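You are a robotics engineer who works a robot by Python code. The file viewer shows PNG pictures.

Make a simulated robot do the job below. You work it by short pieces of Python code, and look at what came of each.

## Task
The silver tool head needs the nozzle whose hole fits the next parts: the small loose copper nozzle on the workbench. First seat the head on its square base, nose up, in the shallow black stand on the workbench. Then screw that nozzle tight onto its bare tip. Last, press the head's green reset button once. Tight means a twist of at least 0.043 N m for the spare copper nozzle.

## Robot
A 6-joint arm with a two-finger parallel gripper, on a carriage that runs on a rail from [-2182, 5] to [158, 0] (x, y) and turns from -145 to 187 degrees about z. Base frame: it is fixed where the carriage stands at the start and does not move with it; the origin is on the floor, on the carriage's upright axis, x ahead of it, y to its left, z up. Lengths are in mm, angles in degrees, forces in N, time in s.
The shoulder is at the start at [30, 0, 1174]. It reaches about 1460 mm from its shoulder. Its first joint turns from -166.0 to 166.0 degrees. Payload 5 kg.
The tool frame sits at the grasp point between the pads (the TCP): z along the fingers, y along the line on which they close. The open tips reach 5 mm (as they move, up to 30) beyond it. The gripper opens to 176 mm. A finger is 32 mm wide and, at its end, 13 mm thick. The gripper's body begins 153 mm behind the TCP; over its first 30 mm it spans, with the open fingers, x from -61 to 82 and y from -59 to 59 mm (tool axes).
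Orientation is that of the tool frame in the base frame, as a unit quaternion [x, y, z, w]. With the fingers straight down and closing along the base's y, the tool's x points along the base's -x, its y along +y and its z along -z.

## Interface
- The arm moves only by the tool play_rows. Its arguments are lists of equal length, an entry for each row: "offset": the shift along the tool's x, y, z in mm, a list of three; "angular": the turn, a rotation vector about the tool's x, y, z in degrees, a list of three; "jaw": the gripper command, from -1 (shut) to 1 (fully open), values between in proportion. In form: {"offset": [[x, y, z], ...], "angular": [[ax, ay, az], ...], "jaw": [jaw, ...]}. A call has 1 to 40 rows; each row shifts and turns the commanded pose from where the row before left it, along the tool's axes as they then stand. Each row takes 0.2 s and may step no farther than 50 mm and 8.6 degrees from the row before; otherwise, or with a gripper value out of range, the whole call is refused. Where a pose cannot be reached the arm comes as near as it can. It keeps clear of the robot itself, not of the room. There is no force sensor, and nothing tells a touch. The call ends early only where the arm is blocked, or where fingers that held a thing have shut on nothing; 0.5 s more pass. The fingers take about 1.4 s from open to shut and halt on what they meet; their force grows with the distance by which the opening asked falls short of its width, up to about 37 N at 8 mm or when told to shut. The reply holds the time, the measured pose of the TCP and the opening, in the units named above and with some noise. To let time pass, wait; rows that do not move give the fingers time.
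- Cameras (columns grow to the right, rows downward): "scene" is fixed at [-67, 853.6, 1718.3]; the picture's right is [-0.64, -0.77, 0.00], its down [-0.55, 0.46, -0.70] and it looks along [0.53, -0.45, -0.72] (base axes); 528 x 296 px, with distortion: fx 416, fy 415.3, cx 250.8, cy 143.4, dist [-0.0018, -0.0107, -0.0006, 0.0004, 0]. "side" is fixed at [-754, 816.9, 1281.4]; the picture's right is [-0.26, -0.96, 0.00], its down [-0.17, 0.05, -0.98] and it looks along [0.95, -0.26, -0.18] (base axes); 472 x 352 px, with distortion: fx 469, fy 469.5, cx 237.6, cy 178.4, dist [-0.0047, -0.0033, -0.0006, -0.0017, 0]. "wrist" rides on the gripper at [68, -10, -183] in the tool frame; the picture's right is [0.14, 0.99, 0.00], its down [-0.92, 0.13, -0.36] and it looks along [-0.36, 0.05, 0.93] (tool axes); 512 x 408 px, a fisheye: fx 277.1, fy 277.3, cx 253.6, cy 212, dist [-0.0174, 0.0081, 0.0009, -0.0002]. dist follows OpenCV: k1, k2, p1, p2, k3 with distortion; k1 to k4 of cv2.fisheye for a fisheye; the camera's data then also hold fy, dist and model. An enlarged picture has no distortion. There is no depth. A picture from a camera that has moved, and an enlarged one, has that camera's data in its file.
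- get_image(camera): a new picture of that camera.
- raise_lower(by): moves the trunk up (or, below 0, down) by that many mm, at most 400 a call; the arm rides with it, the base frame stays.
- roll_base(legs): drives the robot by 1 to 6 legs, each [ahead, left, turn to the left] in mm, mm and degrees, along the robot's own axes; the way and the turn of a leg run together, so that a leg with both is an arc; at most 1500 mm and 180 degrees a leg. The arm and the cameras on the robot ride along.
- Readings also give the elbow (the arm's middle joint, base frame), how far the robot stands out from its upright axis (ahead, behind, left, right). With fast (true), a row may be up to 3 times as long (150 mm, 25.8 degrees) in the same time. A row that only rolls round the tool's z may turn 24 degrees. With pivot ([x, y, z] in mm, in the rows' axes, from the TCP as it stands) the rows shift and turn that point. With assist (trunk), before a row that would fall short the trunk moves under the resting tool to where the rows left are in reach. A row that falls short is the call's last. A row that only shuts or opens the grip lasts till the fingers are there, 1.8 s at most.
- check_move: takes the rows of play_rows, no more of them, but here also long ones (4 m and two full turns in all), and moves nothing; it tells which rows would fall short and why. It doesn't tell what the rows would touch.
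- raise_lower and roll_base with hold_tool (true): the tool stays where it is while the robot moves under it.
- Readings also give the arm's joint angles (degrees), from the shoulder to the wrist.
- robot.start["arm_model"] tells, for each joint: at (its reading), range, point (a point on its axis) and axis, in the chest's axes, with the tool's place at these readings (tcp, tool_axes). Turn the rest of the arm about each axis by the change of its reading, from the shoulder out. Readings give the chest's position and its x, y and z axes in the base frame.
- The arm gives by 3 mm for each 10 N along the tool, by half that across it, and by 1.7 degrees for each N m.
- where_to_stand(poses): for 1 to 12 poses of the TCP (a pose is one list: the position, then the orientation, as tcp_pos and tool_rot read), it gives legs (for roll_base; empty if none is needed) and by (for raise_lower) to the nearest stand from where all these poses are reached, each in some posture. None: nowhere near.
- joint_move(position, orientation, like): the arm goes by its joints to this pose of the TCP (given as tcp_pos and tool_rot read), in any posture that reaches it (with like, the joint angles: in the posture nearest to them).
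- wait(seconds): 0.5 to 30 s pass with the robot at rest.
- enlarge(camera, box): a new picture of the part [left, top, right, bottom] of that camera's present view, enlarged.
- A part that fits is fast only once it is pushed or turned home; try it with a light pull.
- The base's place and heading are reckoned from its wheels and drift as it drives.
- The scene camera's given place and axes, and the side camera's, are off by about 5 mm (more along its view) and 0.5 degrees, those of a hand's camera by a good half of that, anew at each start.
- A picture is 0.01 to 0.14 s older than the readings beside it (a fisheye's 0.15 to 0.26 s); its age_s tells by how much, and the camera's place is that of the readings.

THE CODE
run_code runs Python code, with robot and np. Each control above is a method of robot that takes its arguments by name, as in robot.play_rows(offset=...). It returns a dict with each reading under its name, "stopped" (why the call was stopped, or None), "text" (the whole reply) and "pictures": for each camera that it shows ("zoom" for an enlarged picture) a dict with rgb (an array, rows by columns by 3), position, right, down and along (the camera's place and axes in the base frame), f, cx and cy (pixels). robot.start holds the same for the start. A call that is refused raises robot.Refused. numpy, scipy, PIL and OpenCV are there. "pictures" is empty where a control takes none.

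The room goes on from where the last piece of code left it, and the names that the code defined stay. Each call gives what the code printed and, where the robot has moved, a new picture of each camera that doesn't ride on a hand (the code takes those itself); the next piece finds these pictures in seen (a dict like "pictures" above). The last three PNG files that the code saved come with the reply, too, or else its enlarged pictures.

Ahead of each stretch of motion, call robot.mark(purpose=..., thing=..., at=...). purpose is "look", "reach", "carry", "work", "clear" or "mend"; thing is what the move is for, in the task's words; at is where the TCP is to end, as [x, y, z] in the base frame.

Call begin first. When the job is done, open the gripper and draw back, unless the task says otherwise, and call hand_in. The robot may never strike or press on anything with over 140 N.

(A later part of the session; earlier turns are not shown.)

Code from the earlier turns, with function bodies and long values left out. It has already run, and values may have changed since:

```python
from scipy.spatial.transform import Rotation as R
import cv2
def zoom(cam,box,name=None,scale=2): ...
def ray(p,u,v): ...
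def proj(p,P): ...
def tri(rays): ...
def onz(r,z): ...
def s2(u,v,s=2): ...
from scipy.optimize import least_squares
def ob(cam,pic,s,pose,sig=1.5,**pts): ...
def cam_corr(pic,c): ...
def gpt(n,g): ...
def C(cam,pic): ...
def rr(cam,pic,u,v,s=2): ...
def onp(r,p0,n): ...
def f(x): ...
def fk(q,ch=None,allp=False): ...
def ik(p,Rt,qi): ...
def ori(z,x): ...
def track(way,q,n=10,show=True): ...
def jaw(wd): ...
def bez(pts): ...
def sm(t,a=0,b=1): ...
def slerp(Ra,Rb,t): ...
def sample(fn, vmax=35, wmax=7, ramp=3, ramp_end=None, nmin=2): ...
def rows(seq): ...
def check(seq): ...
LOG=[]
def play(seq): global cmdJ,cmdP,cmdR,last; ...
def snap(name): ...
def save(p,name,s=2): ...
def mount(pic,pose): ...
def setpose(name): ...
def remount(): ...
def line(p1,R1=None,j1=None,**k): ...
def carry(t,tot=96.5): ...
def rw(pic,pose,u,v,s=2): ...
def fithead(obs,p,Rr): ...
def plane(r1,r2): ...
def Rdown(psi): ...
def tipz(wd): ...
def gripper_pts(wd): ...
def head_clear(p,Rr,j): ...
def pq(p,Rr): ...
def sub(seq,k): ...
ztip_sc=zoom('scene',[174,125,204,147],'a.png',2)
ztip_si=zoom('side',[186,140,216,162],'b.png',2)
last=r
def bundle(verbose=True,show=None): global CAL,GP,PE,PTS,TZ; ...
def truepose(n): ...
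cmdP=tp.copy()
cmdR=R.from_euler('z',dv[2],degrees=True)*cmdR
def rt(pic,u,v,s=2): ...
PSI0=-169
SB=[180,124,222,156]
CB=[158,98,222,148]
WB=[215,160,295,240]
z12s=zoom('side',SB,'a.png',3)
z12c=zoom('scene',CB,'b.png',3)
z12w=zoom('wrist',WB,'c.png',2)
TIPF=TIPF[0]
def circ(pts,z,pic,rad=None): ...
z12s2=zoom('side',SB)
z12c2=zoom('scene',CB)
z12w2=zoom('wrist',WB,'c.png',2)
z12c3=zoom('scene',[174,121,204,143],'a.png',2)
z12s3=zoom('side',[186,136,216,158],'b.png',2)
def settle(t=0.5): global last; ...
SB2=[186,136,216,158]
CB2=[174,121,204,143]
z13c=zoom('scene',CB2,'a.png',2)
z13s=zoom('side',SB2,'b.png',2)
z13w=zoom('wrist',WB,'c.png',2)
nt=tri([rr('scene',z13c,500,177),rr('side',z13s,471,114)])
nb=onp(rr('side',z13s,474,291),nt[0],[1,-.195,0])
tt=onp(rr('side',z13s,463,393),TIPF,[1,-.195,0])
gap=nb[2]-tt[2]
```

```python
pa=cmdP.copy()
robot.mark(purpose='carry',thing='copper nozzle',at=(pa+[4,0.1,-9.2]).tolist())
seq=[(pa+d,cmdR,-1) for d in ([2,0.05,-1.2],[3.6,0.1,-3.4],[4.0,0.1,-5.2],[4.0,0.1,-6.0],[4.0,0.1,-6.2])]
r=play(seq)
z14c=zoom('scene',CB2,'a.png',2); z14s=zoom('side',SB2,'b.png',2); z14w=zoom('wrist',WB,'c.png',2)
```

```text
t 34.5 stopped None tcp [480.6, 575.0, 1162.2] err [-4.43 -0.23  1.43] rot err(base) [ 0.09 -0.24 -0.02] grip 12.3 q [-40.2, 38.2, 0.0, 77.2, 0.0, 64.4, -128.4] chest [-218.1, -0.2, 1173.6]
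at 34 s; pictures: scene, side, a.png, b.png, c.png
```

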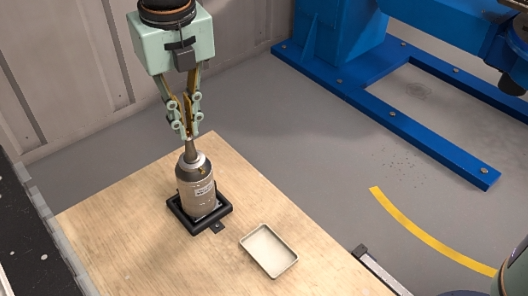

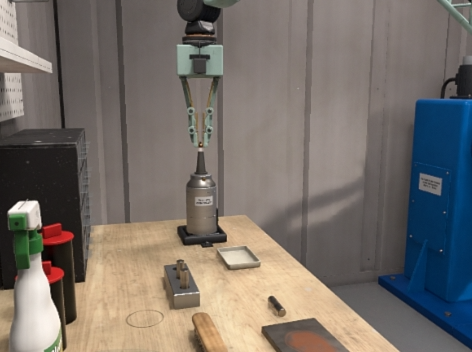

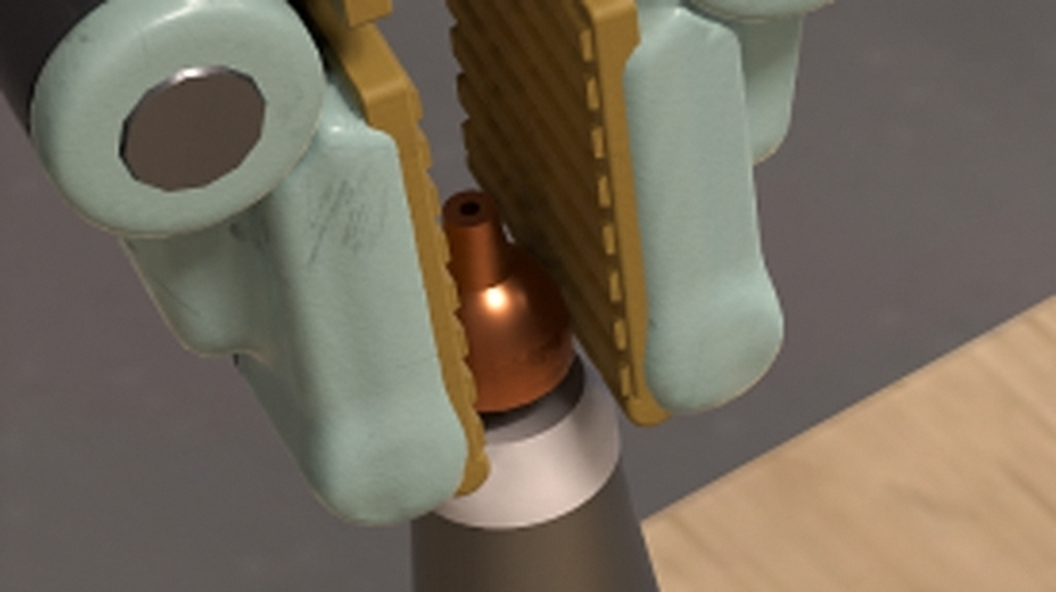

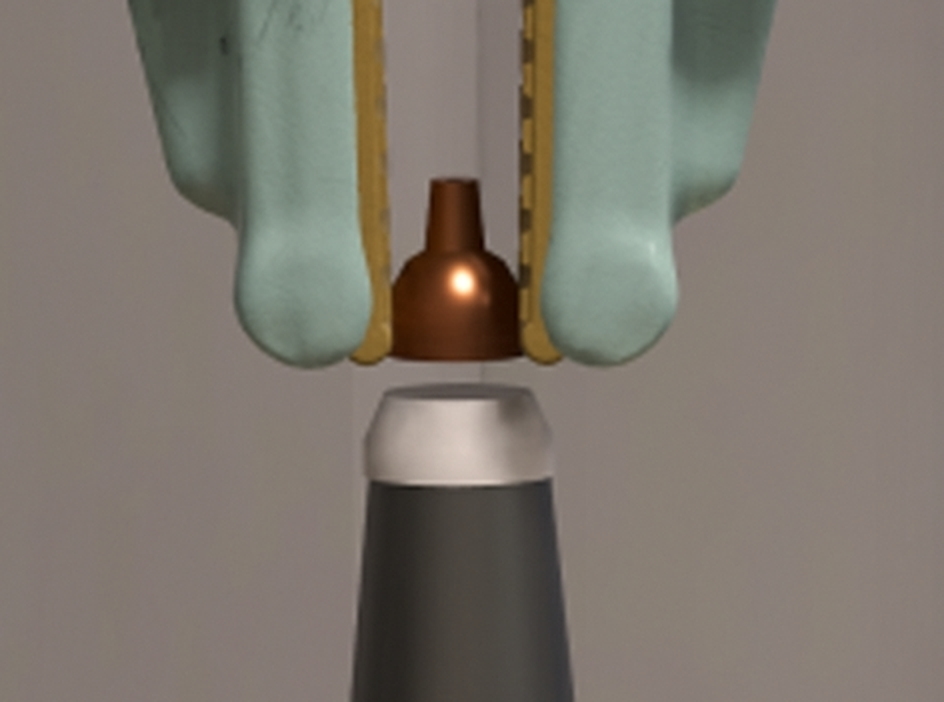

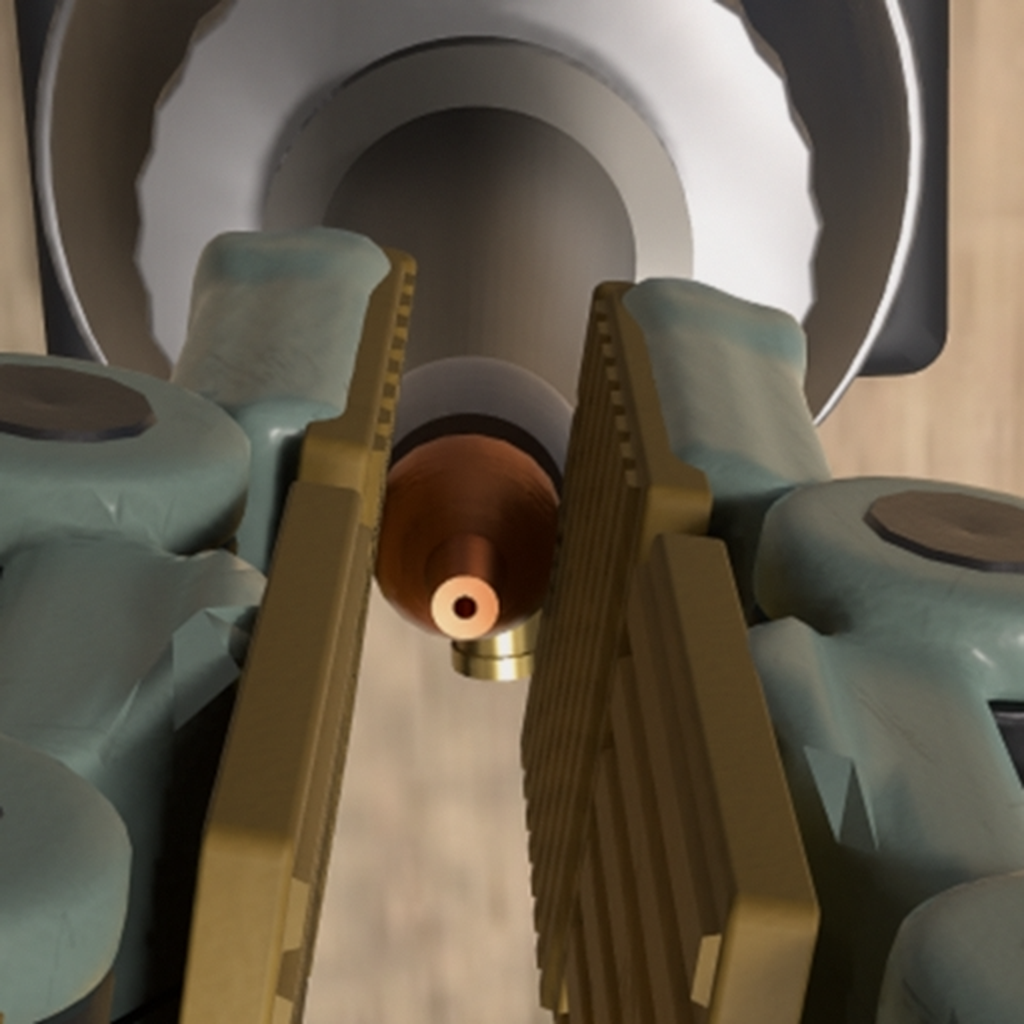

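```python
NT=onz(rt(z14w,465,607),12.9); print(NT, circ([(475,435),(412,455),(537,462),(556,491),(390,482)],28.0,z14w,6.0))
PIV=np.array([-1.55,0.15,0]); psi=PSI0
def screw(dpsi,dz,j=-1,wmax=8.5,ramp=2,ramp_end=2,shift=(0,0)):
    c=cmdP+cmdR.apply(PIV); p0_=psi
    def fn(t):
        Rr=Rdown(p0_+dpsi*t); return c+np.array([shift[0]*min(1,4*t),shift[1]*min(1,4*t),-dz*t])-Rr.apply(PIV),Rr,j
    return sample(fn,vmax=20,wmax=wmax,ramp=ramp,ramp_end=ramp_end)
seq=screw(180,1.0)
robot.mark(purpose='work',thing='copper nozzle',at=seq[-1][0].tolist())
r=play(seq); psi+=180
z15c=zoom('scene',CB2,'a.png',2); z15s=zoom('side',SB2,'b.png',2); z15w=zoom('wrist',WB,'c.png',2)
```

```text
[-1.63  0.09 12.9 ] (array([-1.53,  0.33,  6.  ]), array([ 0.06,  0.01,  0.  , -0.07, -0.08]))
t 39.5 stopped None tcp [480.3, 575.9, 1161.0] err [-1.63  0.38  1.23] rot err(base) [0.13 0.1  0.09] grip 12.3 q [-40.3, 38.3, 0.0, 77.2, 0.1, 64.6, 51.5] chest [-218.1, -0.0, 1173.6]
at 40 s; pictures: scene, side, a.png, b.png, c.png
```

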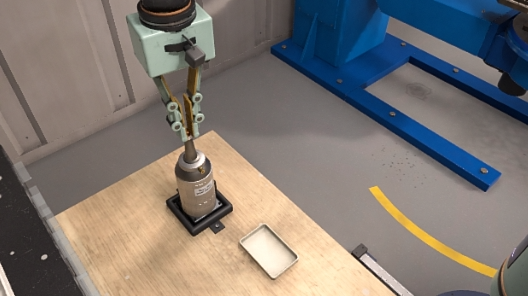

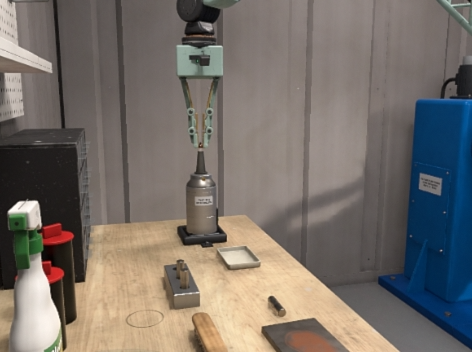

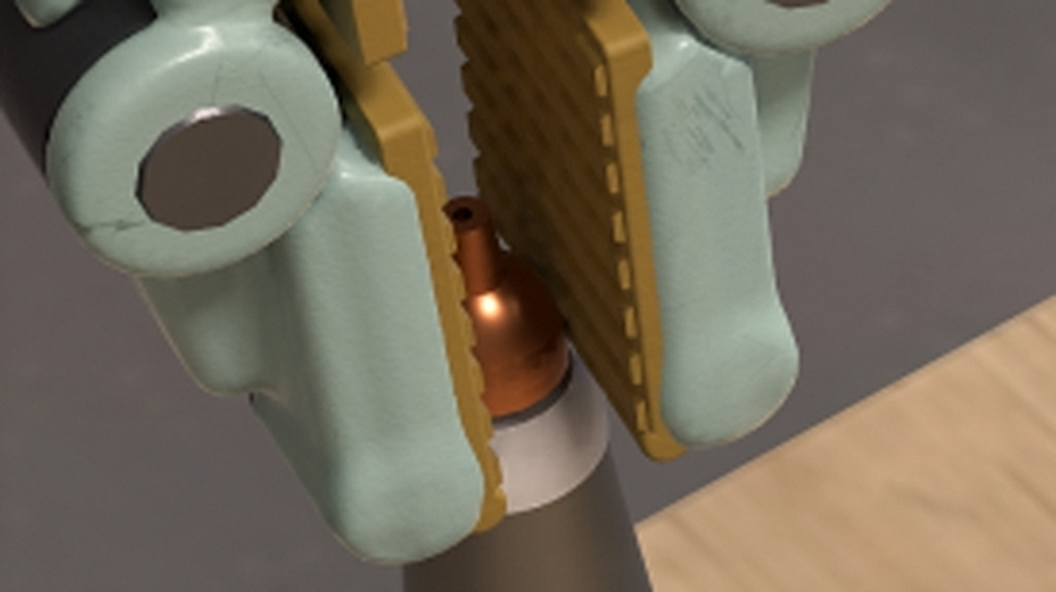

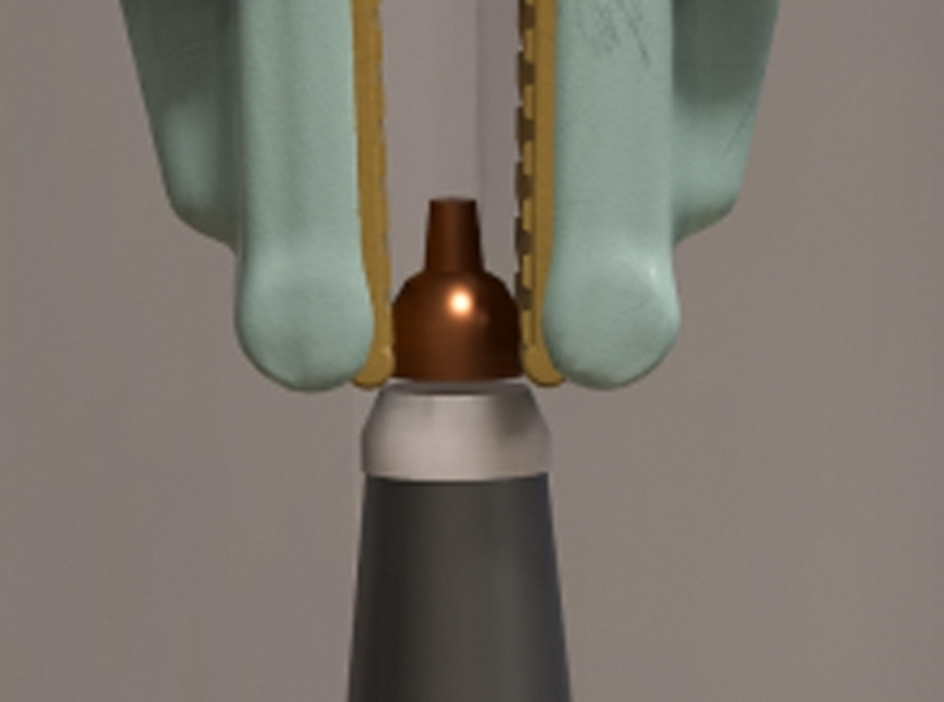

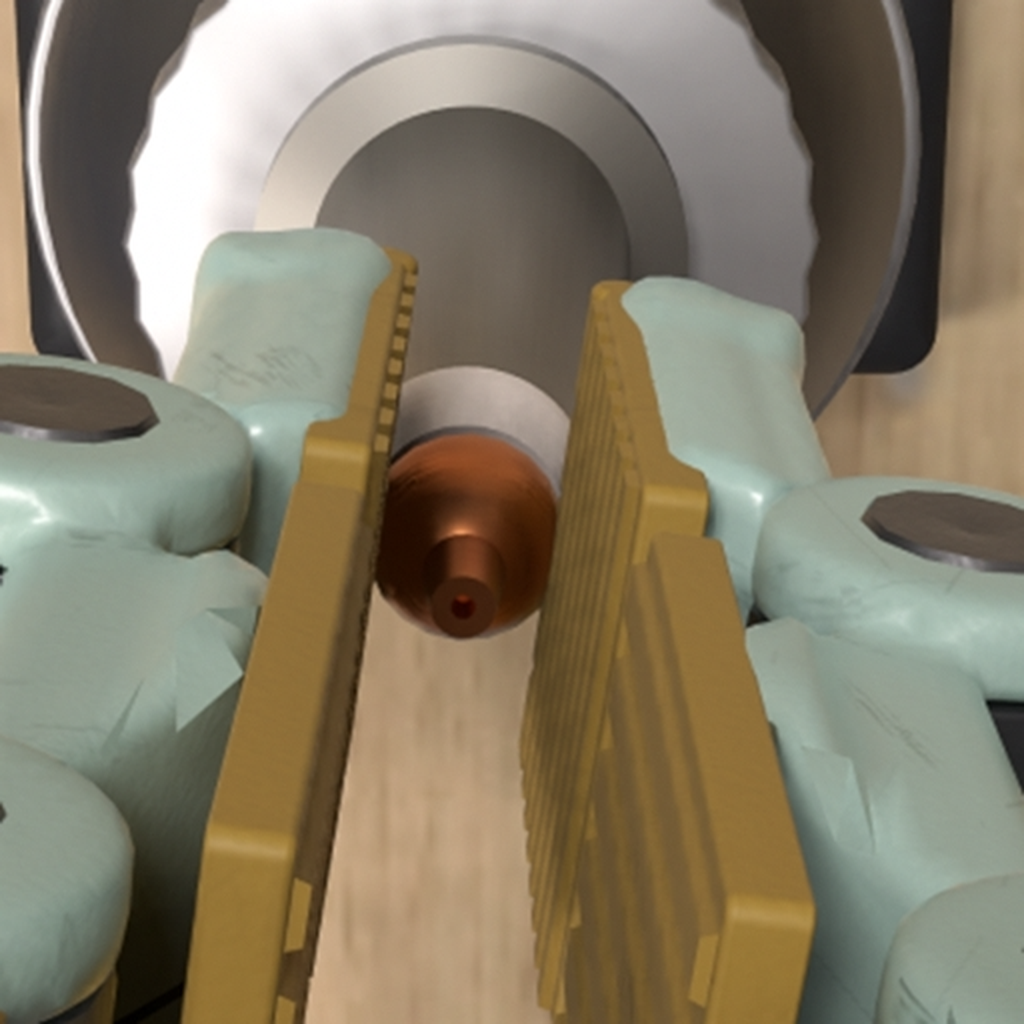

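```python
def match(a,b,box,srch=25,up=4):
    A=cv2.resize(a['rgb'],None,fx=up,fy=up,interpolation=cv2.INTER_CUBIC); B=cv2.resize(b['rgb'],None,fx=up,fy=up,interpolation=cv2.INTER_CUBIC)
    l,t,r_,bt=[int(x*up/2) for x in box]; s_=int(srch*up/2)
    g=lambda I: cv2.magnitude(*[cv2.Sobel(cv2.GaussianBlur(I.astype(np.float32).mean(2),(0,0),2.5),cv2.CV_32F,*d) for d in((1,0),(0,1))])
    m=cv2.matchTemplate(g(B)[t-s_:bt+s_,l-s_:r_+s_],g(A)[t:bt,l:r_],cv2.TM_CCOEFF_NORMED); _,v,_,loc=cv2.minMaxLoc(m)
    return (np.array(loc)-s_)*2/up,round(v,2)
def tipshift(s_,c_):
    ds,v1=match(z13s,s_,(350,430,575,560)); dc,v2=match(z13c,c_,(530,440,660,560))
    P=tri([rr('side',z13s,*(np.array([463,393])+ds)),rr('scene',z13c,*(np.array([508,387.4])+dc))]); print(ds,v1,dc,v2,P[0]-TIPF,P[1])
tipshift(z14s,z14c); tipshift(z15s,z15c)
print(tri([rr('scene',z14c,469,209),rr('side',z14s,455,181)])[0]-TIPF, tri([rr('scene',z15c,463,214),rr('side',z15s,453,200)])[0]-TIPF)
print(match(z13s,z14s,(440,100,505,185),70),match(z14s,z15s,(422,165,488,250),40))
```

```text
[-4.  -0.5] 0.96 [-7. -3.] 0.95 [ 0.63  0.22 -0.02] [0.1, 0.1]
[-7.5 -5.5] 0.91 [-18.5 -16. ] 0.86 [2.11 0.23 0.24] [0.1, 0.1]
[ 0.78  0.32 18.14] [ 2.31  0.16 16.37]
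(array([-17. ,  65.5]), 0.97) (array([-1. , 20.5]), 0.94)
at 40 s; pictures: none, as the robot has not moved
```

```python
PIV=np.array([-2.3,0.15,0])
c=cmdP+cmdR.apply(PIV); p0_=psi
def fn(t):
    Rr=Rdown(p0_+115*t); k=min(1,3*t)
    return c+np.array([-2.4*k,-0.3*k,-0.9*k-1.3*min(1,t/0.8)])-Rr.apply(PIV),Rr,-1
seq=sample(fn,vmax=20,wmax=8.5,ramp=1,ramp_end=5)
robot.mark(purpose='work',thing='copper nozzle',at=seq[-1][0].tolist())
r=play(seq); psi+=115; print(r['text'])
z16c=zoom('scene',CB2,'a.png',2); z16s=zoom('side',SB2,'b.png',2); z16w=zoom('wrist',WB,'c.png',2)
```

```text
t 43.2 stopped None tcp [480.6, 576.8, 1160.0] err [-2.45 -0.08  2.43] rot err(base) [ 0.05 -0.1   0.51] grip 12.3 q [-40.4, 38.4, 0.0, 77.1, 0.0, 64.4, 166.4] chest [-218.0, -0.3, 1173.6]
time_s: 43.2
tcp_pos: [480.6, 576.8, 1160.0]
tool_rot: [0.889, 0.458, 0.001, 0.0]
grip_width: 12.3
joint angles: [-40.4, 38.4, 0.0, 77.1, 0.0, 64.4, 166.4]
elbow: [146.5, 284.8, 1654.3]
joints allow a turn about the tool's z of: [0.0, -340.0]
trunk travel left (down, up): [-141.0, 209.0]
robot x, y, heading: [-217.1, 1.3, 0.6]
stands out: [774.0, 2195.0, 654.0, 247.0]
chest position: [-218.0, -0.3, 1173.6]
chest axes: [[1.0, 0.0074, -0.0002], [-0.0074, 1.0, 0.0001], [0.0002, -0.0001, 1.0]]
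at 43 s; pictures: scene, side, a.png, b.png, c.png
```

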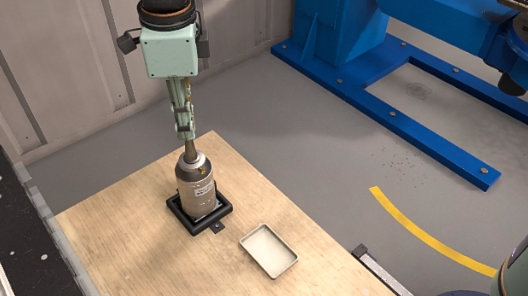

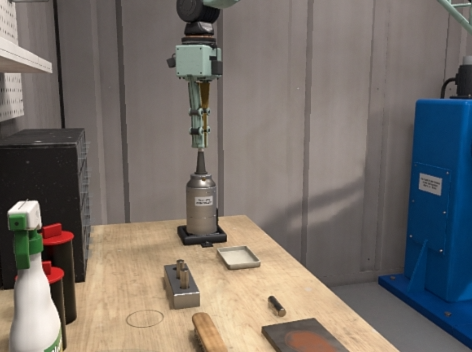

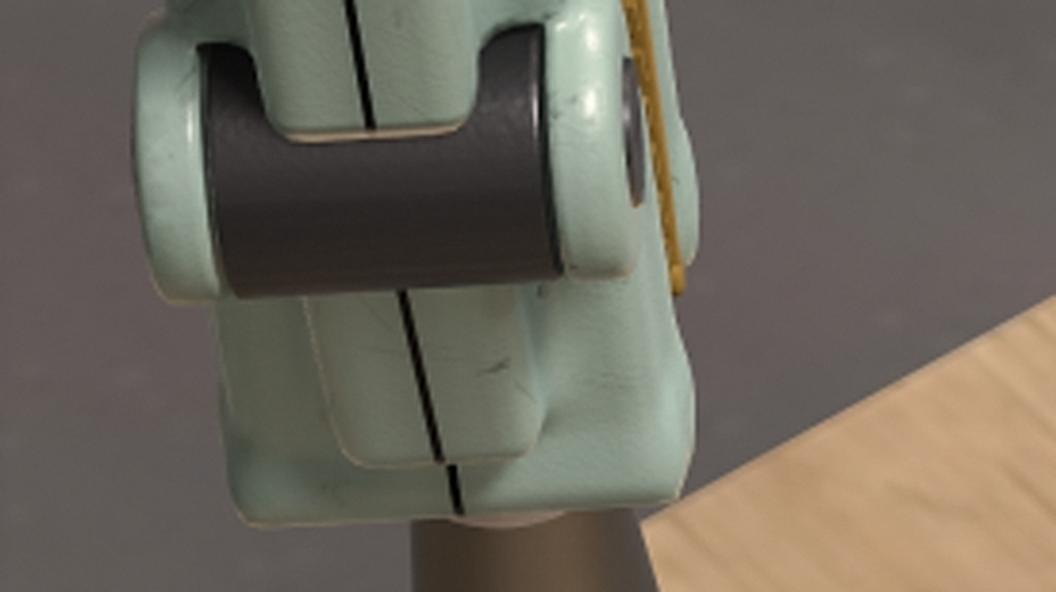

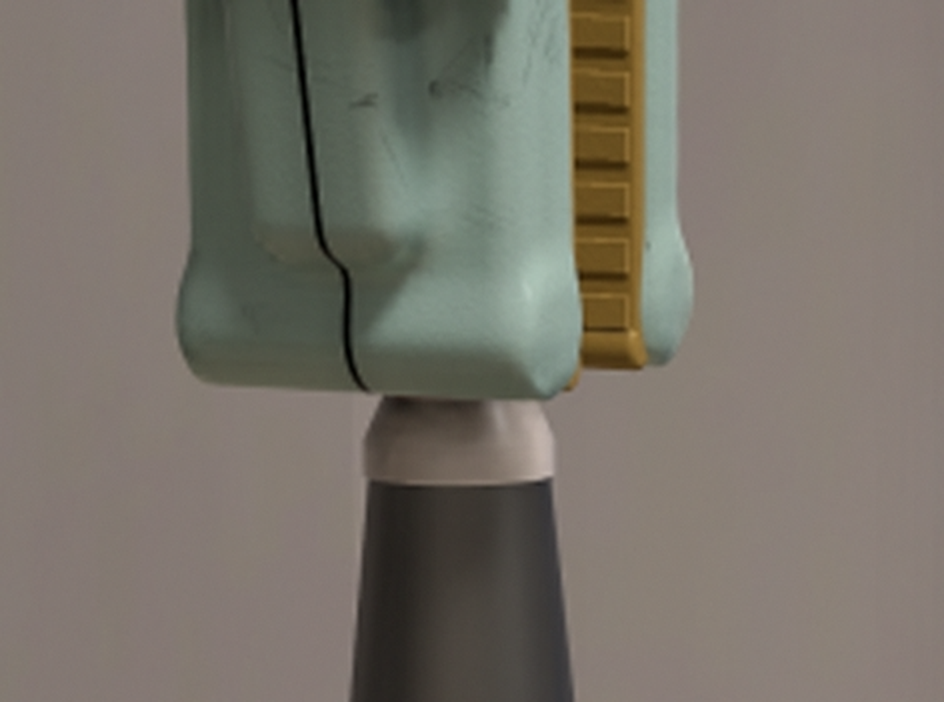

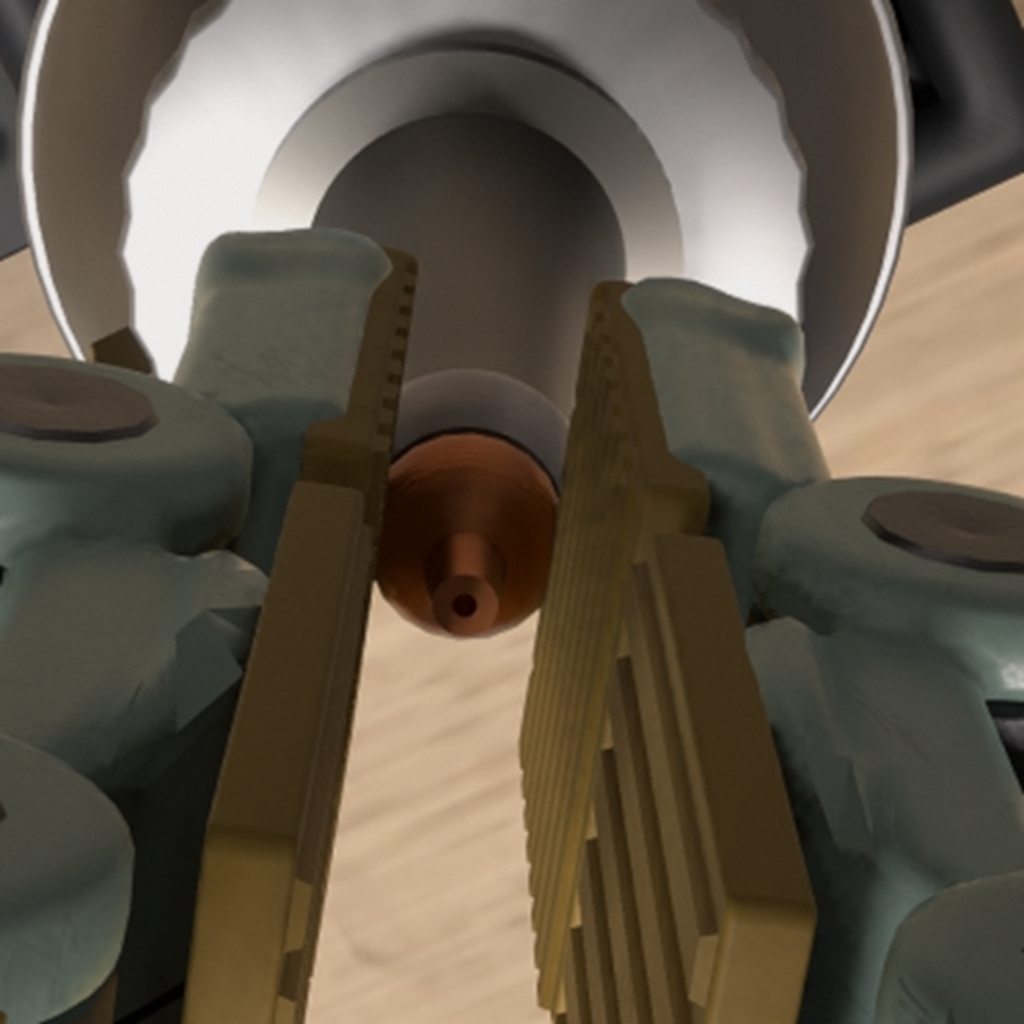

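```python
z16h=zoom('scene',[130,110,260,240],'a.png',3)
z16g=zoom('side',[160,35,240,95],'b.png',3)
w16=robot.get_image(camera='wrist')['pictures']['wrist']; save(w16,'c.png')
ds=match(z13s,z16s,(350,430,575,560)); print(ds)
```

```text
(array([-4. , -0.5]), 0.89)
at 43 s; pictures: a.png, b.png, c.png
```

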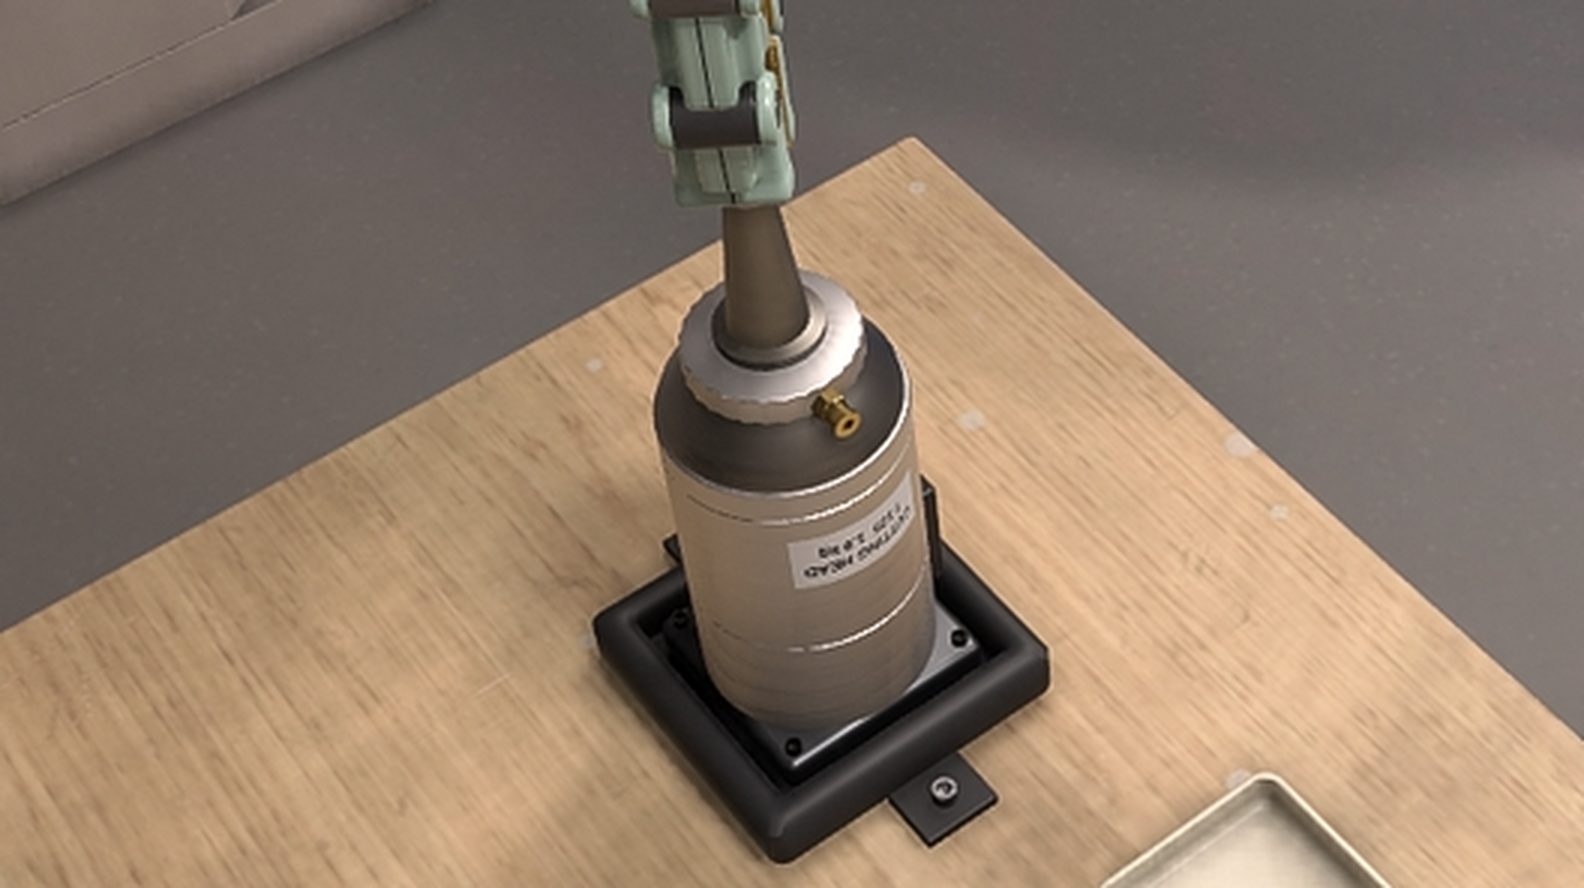

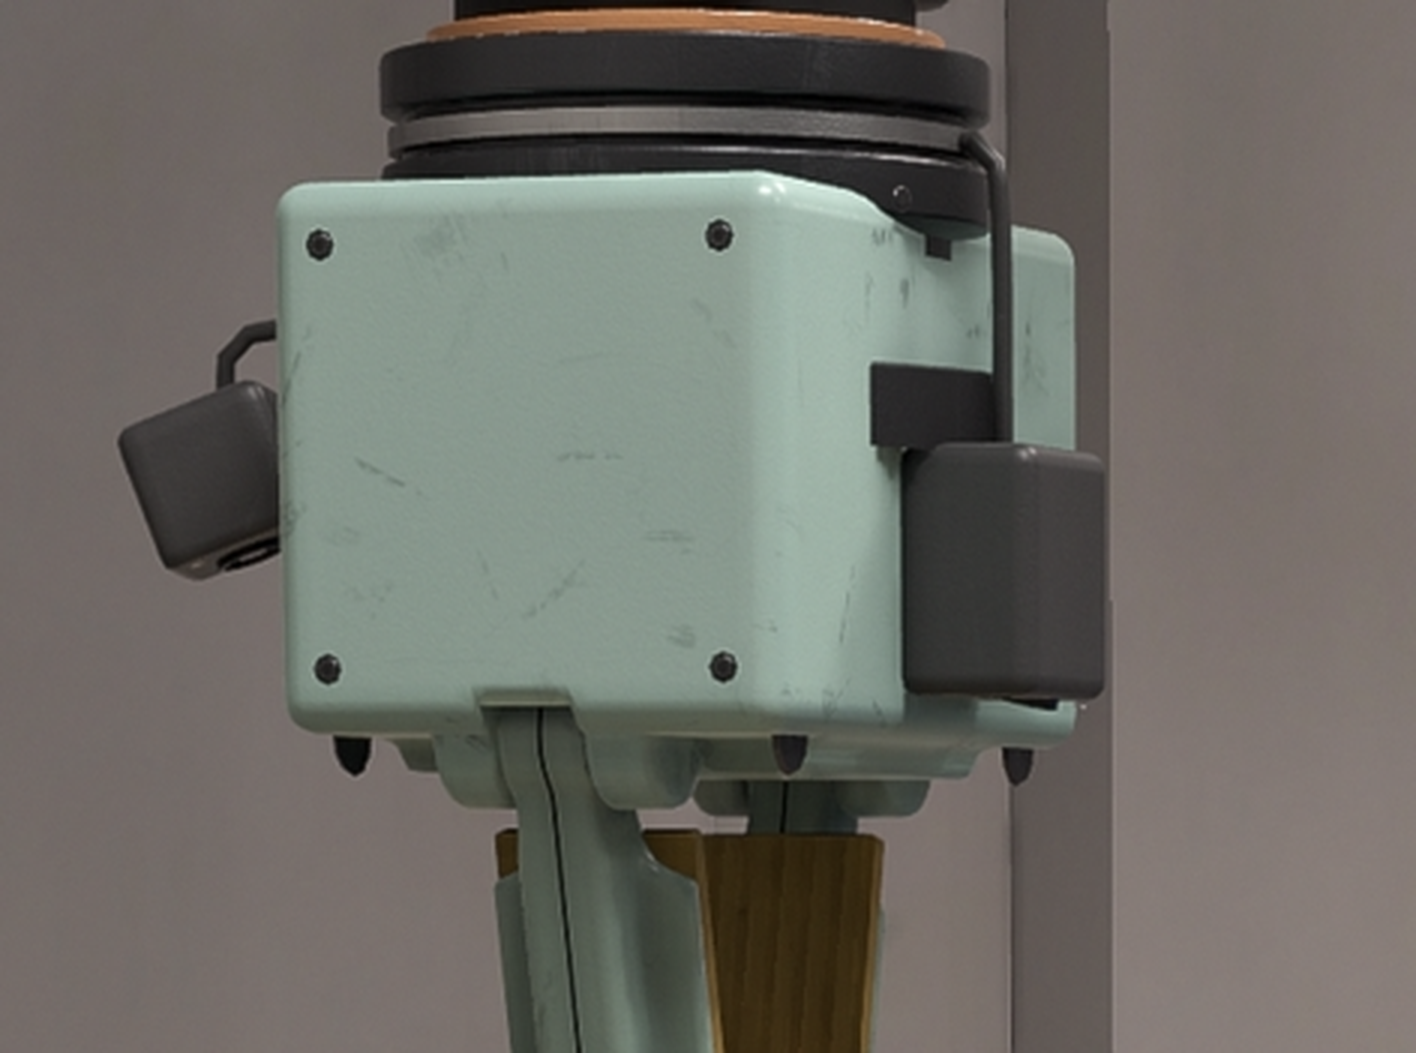

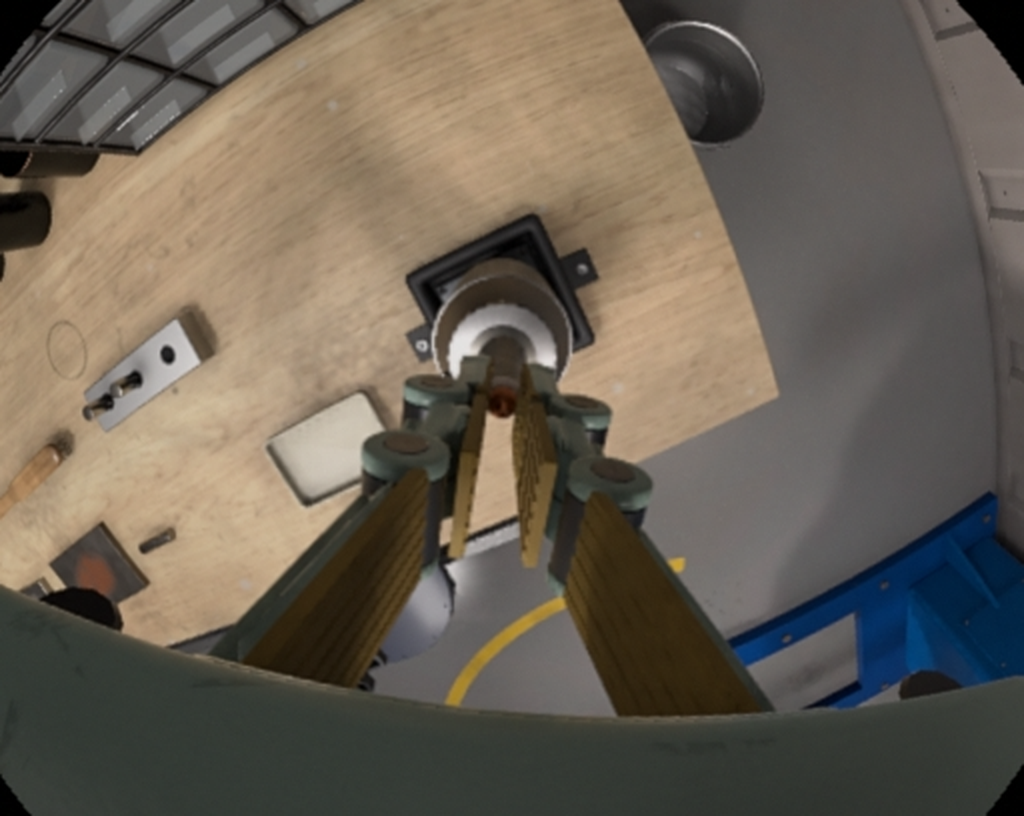

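```python
settle()
BOX=[[20,140,130,230],[300,0,400,90],[380,240,500,350],[20,0,150,85],[10,255,100,310]]
def refs(): return robot.get_image(camera='wrist')['pictures']['wrist'],[zoom('wrist',b) for b in BOX]
wA,zA=refs()
robot.mark(purpose='clear',thing='copper nozzle',at=cmdP.tolist())
r=play([(cmdP,cmdR,jaw(28))])
wB,zB=refs()
def spin(zA,zB):
    D0=[];D1=[]
    for a,b in zip(zA,zB):
        ga,gb=[cv2.GaussianBlur(cv2.cvtColor(x['rgb'],cv2.COLOR_RGB2GRAY),(0,0),1.0) for x in(a,b)]
        p=cv2.goodFeaturesToTrack(ga,25,0.08,15); q,st,er=cv2.calcOpticalFlowPyrLK(ga,gb,p,None,winSize=(31,31),maxLevel=3)
        print('flow',np.median((q-p)[st==1],axis=0))
        for u,v in zip(p[st==1],q[st==1]): D0.append(rt(a,*u,1)[1]); D1.append(rt(b,*v,1)[1])
    D0,D1=np.array(D0),np.array(D1)
    s=least_squares(lambda x:(R.from_rotvec(x).apply(D1)-D0).ravel(),np.zeros(3),loss='cauchy',f_scale=5e-4)
    print('tool turned by (deg, tool axes)',np.round(np.degrees(s.x),3).tolist())
spin(zA,zB)
z17c=zoom('scene',CB2,'a.png',2); z17s=zoom('side',SB2,'b.png',2); z17w=zoom('wrist',[228,175,278,225],'c.png',2)
```

```text
t 43.7 tcp [480.6, 576.8, 1160.0] err [-2.45 -0.08  2.43] rot err [ 0.1  -0.2   0.36] grip 12.3 q [-40.4, 38.4, 0.0, 77.2, -0.1, 64.3, 166.6]
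t 44.2 stopped None tcp [480.2, 577.5, 1157.8] err [-2.85  0.62  0.23] rot err(base) [ 0.1  -0.2   0.36] grip 27.7 q [-40.4, 38.4, 0.0, 77.3, -0.1, 64.2, 166.6] chest [-218.2, -0.2, 1173.5]
flow [-0.08  1.92]
flow [-0.03 -1.92]
flow [ 1.81 -0.43]
flow [-1.    0.27]
flow [0.73 1.  ]
tool turned by (deg, tool axes) [-0.057, -0.015, 0.157]
at 44 s; pictures: scene, side, a.png, b.png, c.png
```

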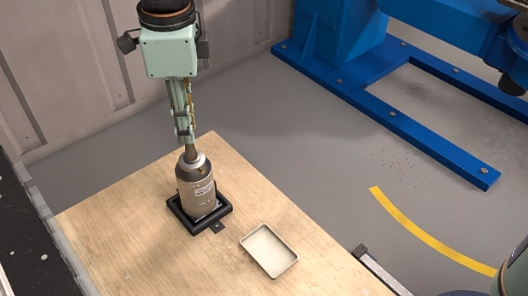

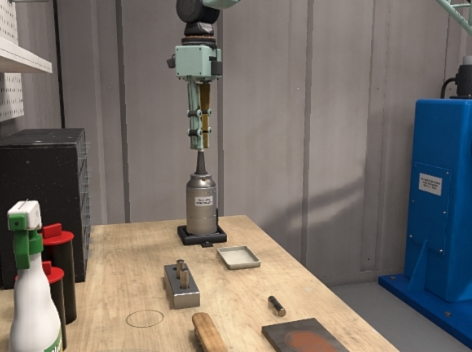

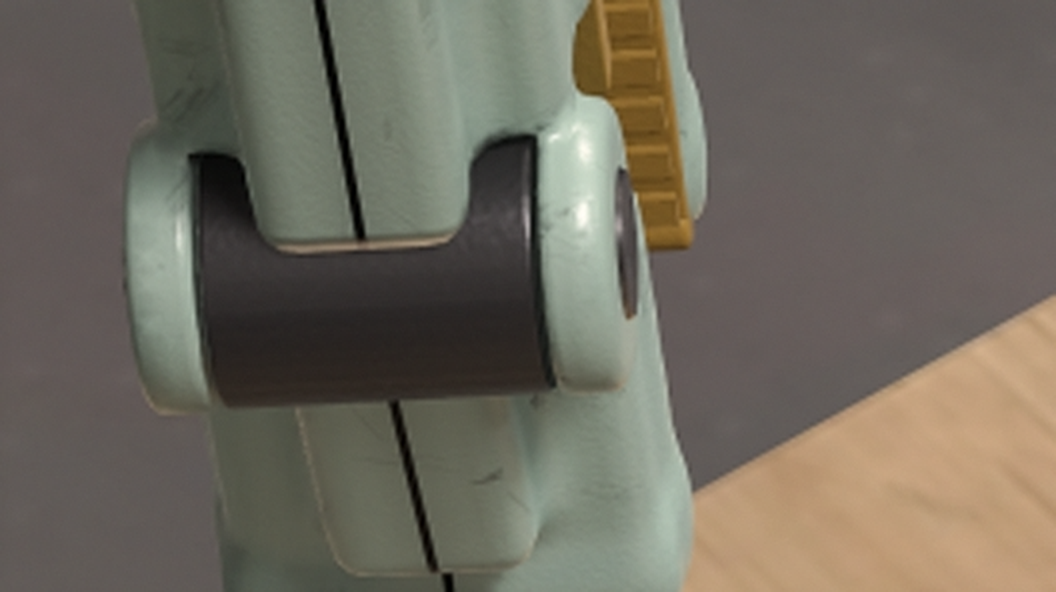

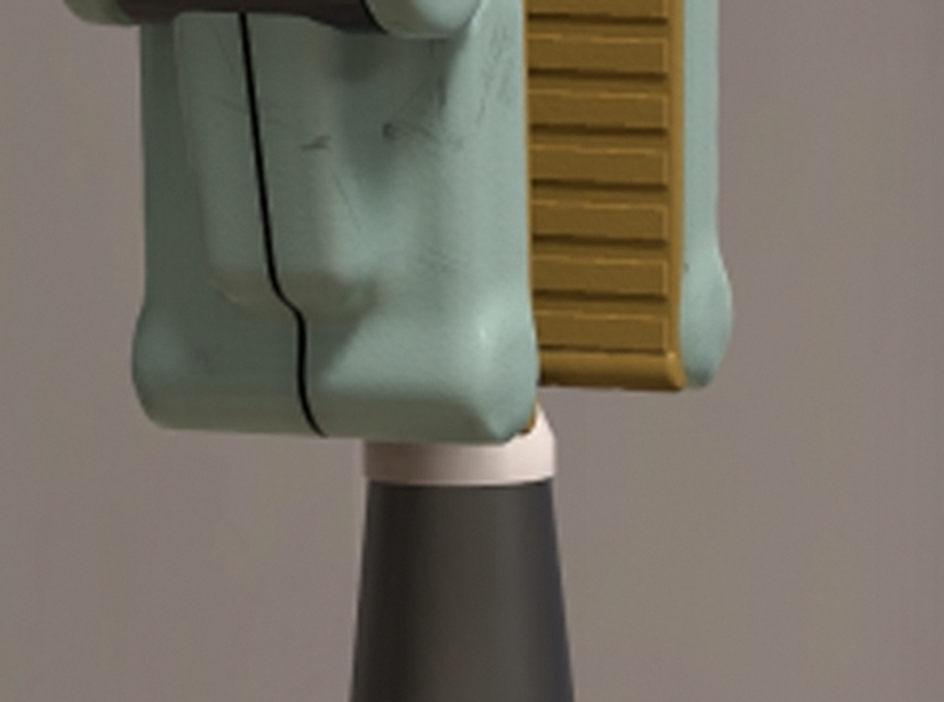

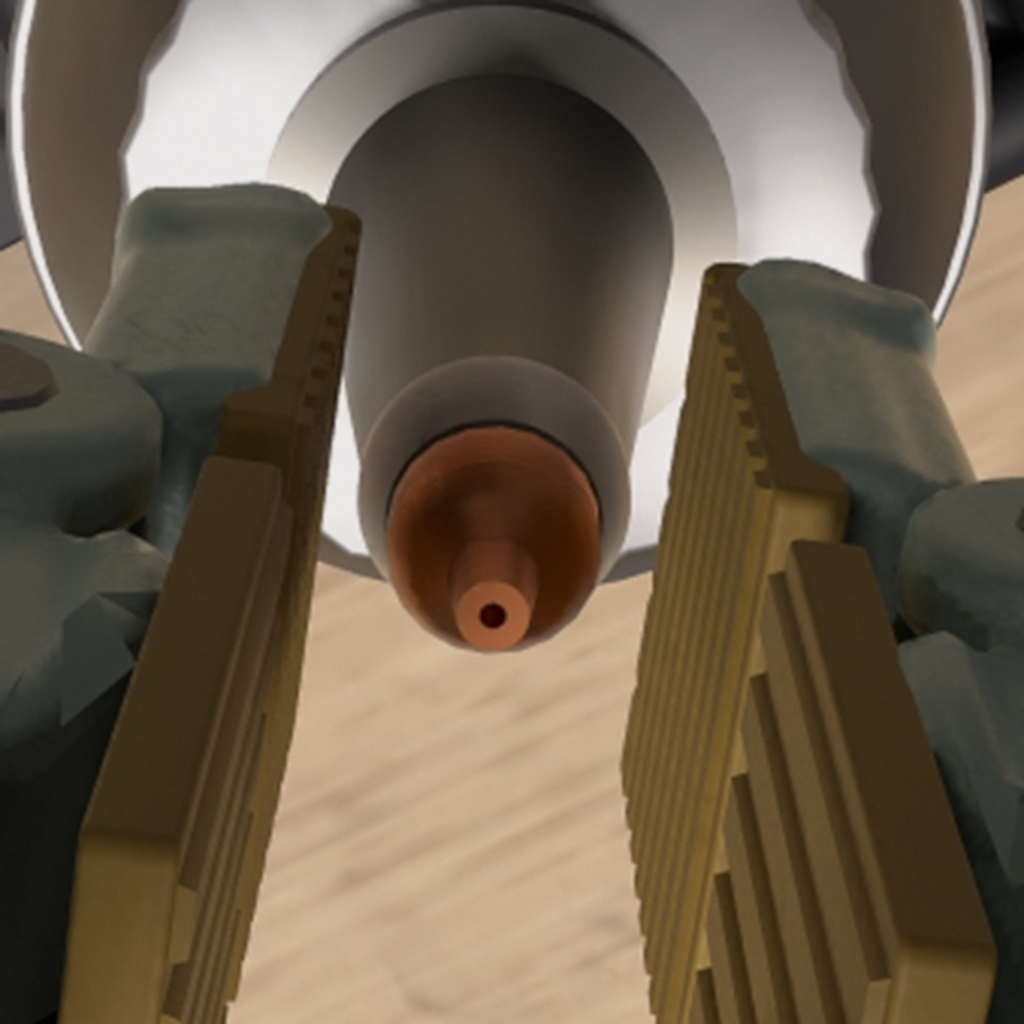

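```python
nt_=onz(rt(z17w,492,615),11.8); print('nozzle in tool',nt_)
pa=cmdP.copy(); Pc=pa+cmdR.apply([nt_[0],nt_[1],0])+[0,0,1.1]
angs=np.cumsum([-7,-17,-22,-22,-22,-15,-7.5,-2.5])
seq=[((pa+Pc)/2 if i<6 else Pc,Rdown(psi+a),jaw(28)) for i,a in enumerate(angs)]
robot.mark(purpose='reach',thing='copper nozzle',at=Pc.tolist())
r=play(seq); psi+=angs[-1]; print(psi)
z18c=zoom('scene',CB2,'a.png',2); z18s=zoom('side',SB2,'b.png',2); z18w=zoom('wrist',[228,175,278,225],'c.png',2)
```

```text
nozzle in tool [-1.29  0.2  11.8 ]
t 46.4 stopped None tcp [480.3, 576.8, 1160.9] err [-2.15  1.08  2.23] rot err(base) [ 0.32 -0.26  0.56] grip 27.7 q [-40.3, 38.1, 0.0, 77.6, 0.1, 63.9, 51.1] chest [-218.1, -0.2, 1173.6]
11.0
at 46 s; pictures: scene, side, a.png, b.png, c.png
```

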